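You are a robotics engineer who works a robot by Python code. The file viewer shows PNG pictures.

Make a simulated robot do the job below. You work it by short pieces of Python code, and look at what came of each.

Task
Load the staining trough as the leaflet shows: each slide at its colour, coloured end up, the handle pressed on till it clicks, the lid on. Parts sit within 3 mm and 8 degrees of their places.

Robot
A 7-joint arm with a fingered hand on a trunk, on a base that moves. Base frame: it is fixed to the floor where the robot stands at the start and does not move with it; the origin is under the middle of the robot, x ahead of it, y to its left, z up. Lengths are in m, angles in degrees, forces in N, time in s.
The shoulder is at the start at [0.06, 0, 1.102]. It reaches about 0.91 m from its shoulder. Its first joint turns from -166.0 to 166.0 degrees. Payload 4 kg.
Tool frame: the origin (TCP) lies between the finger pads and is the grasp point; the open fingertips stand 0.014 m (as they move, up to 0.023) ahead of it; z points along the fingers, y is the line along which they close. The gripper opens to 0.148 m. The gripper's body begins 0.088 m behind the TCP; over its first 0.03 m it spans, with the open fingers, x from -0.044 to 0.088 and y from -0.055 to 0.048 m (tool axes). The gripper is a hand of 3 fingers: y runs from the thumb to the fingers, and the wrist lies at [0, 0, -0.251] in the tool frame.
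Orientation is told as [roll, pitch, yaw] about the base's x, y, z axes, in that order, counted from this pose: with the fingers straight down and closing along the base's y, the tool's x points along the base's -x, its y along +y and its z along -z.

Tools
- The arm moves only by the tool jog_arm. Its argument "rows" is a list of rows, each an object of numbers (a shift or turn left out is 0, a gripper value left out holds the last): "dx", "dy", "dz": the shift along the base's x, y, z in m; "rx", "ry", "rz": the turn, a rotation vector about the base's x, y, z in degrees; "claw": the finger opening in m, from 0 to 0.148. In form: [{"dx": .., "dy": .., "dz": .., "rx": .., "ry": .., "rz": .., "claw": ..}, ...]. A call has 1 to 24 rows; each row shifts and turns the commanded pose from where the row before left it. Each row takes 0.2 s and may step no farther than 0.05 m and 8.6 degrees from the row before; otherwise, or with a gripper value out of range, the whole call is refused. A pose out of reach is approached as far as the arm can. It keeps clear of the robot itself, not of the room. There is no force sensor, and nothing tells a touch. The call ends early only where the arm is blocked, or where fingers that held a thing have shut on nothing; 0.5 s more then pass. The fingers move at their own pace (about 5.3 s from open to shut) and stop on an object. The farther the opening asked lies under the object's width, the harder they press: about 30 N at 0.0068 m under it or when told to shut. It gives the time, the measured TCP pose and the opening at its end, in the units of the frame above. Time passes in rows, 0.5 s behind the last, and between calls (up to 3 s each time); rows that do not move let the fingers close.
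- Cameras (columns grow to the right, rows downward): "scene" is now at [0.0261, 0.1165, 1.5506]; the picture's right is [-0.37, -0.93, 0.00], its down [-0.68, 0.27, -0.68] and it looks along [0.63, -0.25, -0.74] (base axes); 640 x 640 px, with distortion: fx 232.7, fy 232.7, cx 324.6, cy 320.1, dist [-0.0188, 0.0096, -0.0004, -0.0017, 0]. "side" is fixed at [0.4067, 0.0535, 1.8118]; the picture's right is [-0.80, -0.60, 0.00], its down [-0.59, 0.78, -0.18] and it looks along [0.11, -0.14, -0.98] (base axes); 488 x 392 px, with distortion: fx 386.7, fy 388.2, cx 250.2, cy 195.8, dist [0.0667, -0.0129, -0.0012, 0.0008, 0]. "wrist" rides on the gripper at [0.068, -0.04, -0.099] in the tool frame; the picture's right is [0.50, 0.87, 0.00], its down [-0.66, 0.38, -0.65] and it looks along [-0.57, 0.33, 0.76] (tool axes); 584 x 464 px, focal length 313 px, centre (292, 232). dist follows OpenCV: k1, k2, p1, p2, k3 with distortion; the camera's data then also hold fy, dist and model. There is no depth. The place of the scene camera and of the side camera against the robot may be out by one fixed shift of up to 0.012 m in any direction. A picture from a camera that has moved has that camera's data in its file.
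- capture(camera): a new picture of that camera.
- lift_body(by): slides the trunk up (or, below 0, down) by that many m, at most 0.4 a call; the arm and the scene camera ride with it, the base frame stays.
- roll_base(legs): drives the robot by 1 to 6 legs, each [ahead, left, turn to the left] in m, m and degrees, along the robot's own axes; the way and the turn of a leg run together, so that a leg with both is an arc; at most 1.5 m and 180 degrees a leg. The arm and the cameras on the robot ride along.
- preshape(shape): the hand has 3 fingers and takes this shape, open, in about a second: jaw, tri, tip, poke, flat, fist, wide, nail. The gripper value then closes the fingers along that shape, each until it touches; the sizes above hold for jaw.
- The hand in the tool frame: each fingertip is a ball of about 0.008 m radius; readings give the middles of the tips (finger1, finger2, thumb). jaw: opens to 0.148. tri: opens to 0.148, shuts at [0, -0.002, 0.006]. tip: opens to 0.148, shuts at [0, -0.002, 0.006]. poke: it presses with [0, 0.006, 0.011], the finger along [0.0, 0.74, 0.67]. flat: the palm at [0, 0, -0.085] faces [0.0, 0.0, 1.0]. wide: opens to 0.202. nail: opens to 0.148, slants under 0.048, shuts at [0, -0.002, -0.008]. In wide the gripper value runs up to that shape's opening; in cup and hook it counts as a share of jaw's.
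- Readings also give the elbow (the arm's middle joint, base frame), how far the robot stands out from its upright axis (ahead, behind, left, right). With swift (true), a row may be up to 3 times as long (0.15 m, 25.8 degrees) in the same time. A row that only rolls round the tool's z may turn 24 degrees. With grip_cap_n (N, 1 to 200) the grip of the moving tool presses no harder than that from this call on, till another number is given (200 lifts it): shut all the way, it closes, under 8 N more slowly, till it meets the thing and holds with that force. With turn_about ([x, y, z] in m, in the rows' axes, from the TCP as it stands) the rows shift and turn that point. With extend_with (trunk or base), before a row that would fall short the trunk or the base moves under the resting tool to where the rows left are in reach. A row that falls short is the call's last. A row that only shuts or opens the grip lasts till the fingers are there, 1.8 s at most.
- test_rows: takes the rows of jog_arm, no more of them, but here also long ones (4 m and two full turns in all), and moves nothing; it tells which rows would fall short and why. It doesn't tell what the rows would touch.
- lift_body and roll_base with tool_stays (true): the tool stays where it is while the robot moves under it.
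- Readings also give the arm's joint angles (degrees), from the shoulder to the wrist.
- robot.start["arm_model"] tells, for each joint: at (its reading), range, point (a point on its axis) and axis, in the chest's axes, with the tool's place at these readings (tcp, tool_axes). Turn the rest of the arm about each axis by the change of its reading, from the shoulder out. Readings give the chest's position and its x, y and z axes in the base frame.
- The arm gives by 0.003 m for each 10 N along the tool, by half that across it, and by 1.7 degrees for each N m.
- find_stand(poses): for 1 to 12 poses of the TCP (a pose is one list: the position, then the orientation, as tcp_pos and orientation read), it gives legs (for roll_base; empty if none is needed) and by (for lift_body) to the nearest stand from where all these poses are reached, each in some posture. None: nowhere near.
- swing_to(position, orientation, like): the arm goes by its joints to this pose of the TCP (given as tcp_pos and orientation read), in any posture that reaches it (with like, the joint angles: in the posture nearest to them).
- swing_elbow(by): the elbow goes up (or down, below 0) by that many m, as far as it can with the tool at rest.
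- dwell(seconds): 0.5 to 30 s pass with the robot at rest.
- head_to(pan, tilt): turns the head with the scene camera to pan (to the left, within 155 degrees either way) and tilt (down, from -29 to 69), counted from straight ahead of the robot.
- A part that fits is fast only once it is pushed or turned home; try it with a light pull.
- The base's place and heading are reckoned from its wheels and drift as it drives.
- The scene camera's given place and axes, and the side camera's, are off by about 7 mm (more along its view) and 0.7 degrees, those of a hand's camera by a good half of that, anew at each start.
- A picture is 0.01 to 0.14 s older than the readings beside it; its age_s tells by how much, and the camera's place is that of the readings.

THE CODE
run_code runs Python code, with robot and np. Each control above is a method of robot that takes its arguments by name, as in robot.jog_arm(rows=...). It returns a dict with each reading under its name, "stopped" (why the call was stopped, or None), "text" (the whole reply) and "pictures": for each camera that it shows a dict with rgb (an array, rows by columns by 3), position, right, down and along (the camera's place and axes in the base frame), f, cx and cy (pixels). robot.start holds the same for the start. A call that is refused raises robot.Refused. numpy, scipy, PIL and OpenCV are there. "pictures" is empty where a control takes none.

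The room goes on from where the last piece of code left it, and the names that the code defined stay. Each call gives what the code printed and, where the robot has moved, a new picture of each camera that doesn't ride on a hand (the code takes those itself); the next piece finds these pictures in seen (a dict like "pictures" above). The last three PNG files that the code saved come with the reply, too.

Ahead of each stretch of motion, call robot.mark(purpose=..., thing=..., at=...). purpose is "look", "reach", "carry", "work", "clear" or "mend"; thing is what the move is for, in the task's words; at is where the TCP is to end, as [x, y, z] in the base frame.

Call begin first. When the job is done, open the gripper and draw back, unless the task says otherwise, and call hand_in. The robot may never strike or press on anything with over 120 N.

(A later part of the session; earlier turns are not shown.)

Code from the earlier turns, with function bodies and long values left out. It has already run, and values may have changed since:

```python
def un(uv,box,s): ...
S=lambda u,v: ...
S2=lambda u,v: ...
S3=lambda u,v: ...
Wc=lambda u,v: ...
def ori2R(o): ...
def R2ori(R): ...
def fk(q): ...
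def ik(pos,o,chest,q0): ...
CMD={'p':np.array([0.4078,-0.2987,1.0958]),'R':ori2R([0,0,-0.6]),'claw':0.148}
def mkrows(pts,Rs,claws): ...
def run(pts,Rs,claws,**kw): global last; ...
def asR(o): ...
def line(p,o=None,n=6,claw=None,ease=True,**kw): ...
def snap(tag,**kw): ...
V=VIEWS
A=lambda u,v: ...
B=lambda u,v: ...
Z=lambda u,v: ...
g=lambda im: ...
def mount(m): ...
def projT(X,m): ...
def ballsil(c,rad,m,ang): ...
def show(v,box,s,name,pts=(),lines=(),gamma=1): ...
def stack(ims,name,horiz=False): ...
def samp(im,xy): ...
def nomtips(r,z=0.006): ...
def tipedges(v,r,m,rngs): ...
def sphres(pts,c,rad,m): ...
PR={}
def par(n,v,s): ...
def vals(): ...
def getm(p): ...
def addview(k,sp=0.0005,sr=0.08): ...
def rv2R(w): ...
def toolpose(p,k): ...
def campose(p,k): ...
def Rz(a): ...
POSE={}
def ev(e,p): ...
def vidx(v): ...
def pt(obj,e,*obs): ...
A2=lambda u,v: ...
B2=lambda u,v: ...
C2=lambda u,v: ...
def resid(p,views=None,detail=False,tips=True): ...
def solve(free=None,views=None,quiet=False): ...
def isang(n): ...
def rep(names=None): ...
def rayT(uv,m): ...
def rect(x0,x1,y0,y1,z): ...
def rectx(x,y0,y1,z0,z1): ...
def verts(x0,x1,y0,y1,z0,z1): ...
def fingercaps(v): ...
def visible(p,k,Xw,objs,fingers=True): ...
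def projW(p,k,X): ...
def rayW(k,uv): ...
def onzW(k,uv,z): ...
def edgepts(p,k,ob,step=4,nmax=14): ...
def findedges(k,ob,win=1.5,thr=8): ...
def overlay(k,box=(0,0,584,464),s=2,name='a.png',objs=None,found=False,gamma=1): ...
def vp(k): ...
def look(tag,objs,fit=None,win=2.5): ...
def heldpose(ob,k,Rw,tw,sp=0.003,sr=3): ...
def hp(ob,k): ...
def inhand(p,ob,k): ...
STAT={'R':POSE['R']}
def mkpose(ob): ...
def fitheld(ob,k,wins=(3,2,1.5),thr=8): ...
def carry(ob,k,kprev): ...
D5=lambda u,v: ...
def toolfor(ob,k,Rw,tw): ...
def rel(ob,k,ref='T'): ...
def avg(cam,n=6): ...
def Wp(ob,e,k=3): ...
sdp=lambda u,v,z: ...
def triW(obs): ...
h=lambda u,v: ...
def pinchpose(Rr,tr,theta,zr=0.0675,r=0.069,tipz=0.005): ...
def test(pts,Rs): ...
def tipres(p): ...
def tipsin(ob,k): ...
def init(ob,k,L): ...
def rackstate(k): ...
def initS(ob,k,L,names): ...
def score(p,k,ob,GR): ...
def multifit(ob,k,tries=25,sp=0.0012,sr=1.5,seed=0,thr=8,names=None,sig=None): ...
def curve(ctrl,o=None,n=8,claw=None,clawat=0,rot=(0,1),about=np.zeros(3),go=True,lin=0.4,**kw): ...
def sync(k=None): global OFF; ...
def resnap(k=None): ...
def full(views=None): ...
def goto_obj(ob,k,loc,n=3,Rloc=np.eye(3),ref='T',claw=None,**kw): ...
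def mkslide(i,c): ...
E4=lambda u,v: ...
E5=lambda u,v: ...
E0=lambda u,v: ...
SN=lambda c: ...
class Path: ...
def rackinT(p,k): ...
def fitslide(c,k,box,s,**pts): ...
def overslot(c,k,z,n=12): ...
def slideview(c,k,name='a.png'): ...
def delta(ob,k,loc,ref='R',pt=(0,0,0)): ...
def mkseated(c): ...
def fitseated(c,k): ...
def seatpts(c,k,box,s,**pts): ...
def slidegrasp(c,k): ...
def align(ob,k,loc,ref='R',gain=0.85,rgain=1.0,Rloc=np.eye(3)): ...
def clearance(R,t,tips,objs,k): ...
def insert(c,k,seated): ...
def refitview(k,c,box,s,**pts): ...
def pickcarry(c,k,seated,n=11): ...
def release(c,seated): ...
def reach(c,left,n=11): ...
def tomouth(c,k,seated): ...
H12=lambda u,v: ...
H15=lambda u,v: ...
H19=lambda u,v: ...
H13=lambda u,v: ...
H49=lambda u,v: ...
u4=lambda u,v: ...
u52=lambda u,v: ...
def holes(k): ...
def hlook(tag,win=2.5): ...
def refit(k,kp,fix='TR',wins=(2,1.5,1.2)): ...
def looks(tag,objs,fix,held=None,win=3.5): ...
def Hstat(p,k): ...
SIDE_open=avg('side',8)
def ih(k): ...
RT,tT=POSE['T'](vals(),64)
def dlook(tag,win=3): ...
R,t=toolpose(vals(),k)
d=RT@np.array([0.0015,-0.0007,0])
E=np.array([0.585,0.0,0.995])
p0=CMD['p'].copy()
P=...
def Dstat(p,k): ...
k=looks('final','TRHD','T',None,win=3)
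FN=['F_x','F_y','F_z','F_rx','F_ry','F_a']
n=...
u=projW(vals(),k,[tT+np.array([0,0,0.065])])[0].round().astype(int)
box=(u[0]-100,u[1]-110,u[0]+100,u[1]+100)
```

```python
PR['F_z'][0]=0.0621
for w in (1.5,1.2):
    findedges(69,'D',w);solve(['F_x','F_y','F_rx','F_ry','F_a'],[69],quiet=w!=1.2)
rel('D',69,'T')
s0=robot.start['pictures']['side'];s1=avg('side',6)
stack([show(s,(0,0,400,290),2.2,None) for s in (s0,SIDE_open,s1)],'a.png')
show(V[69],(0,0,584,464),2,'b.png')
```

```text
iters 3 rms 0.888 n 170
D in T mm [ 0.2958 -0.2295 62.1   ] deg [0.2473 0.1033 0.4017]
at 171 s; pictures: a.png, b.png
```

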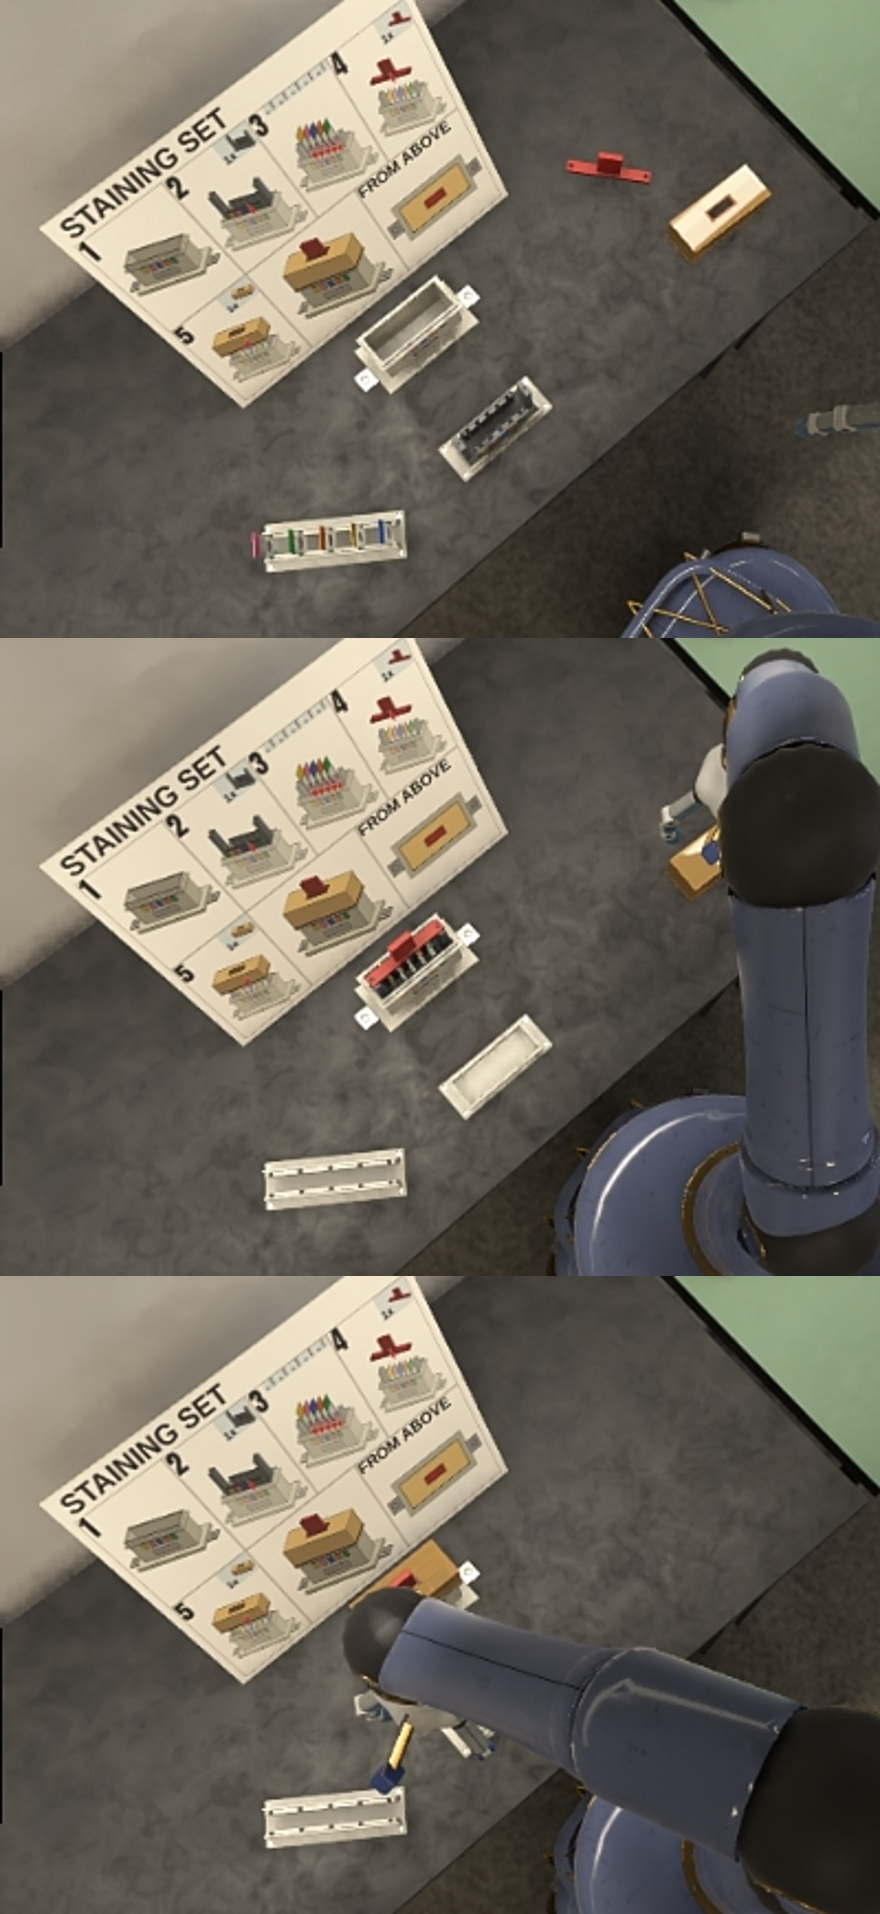

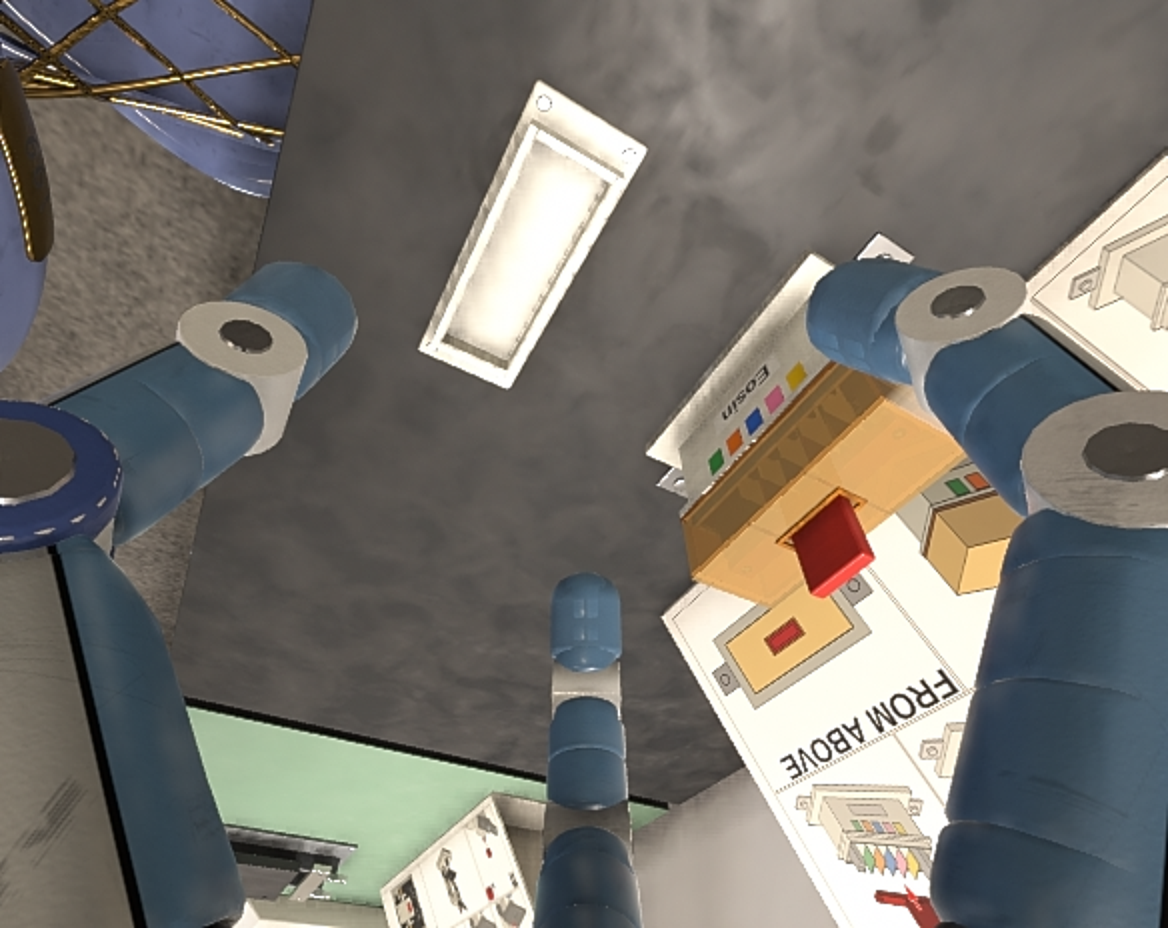

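Request:
hand_in()

```text
Handed in.
```

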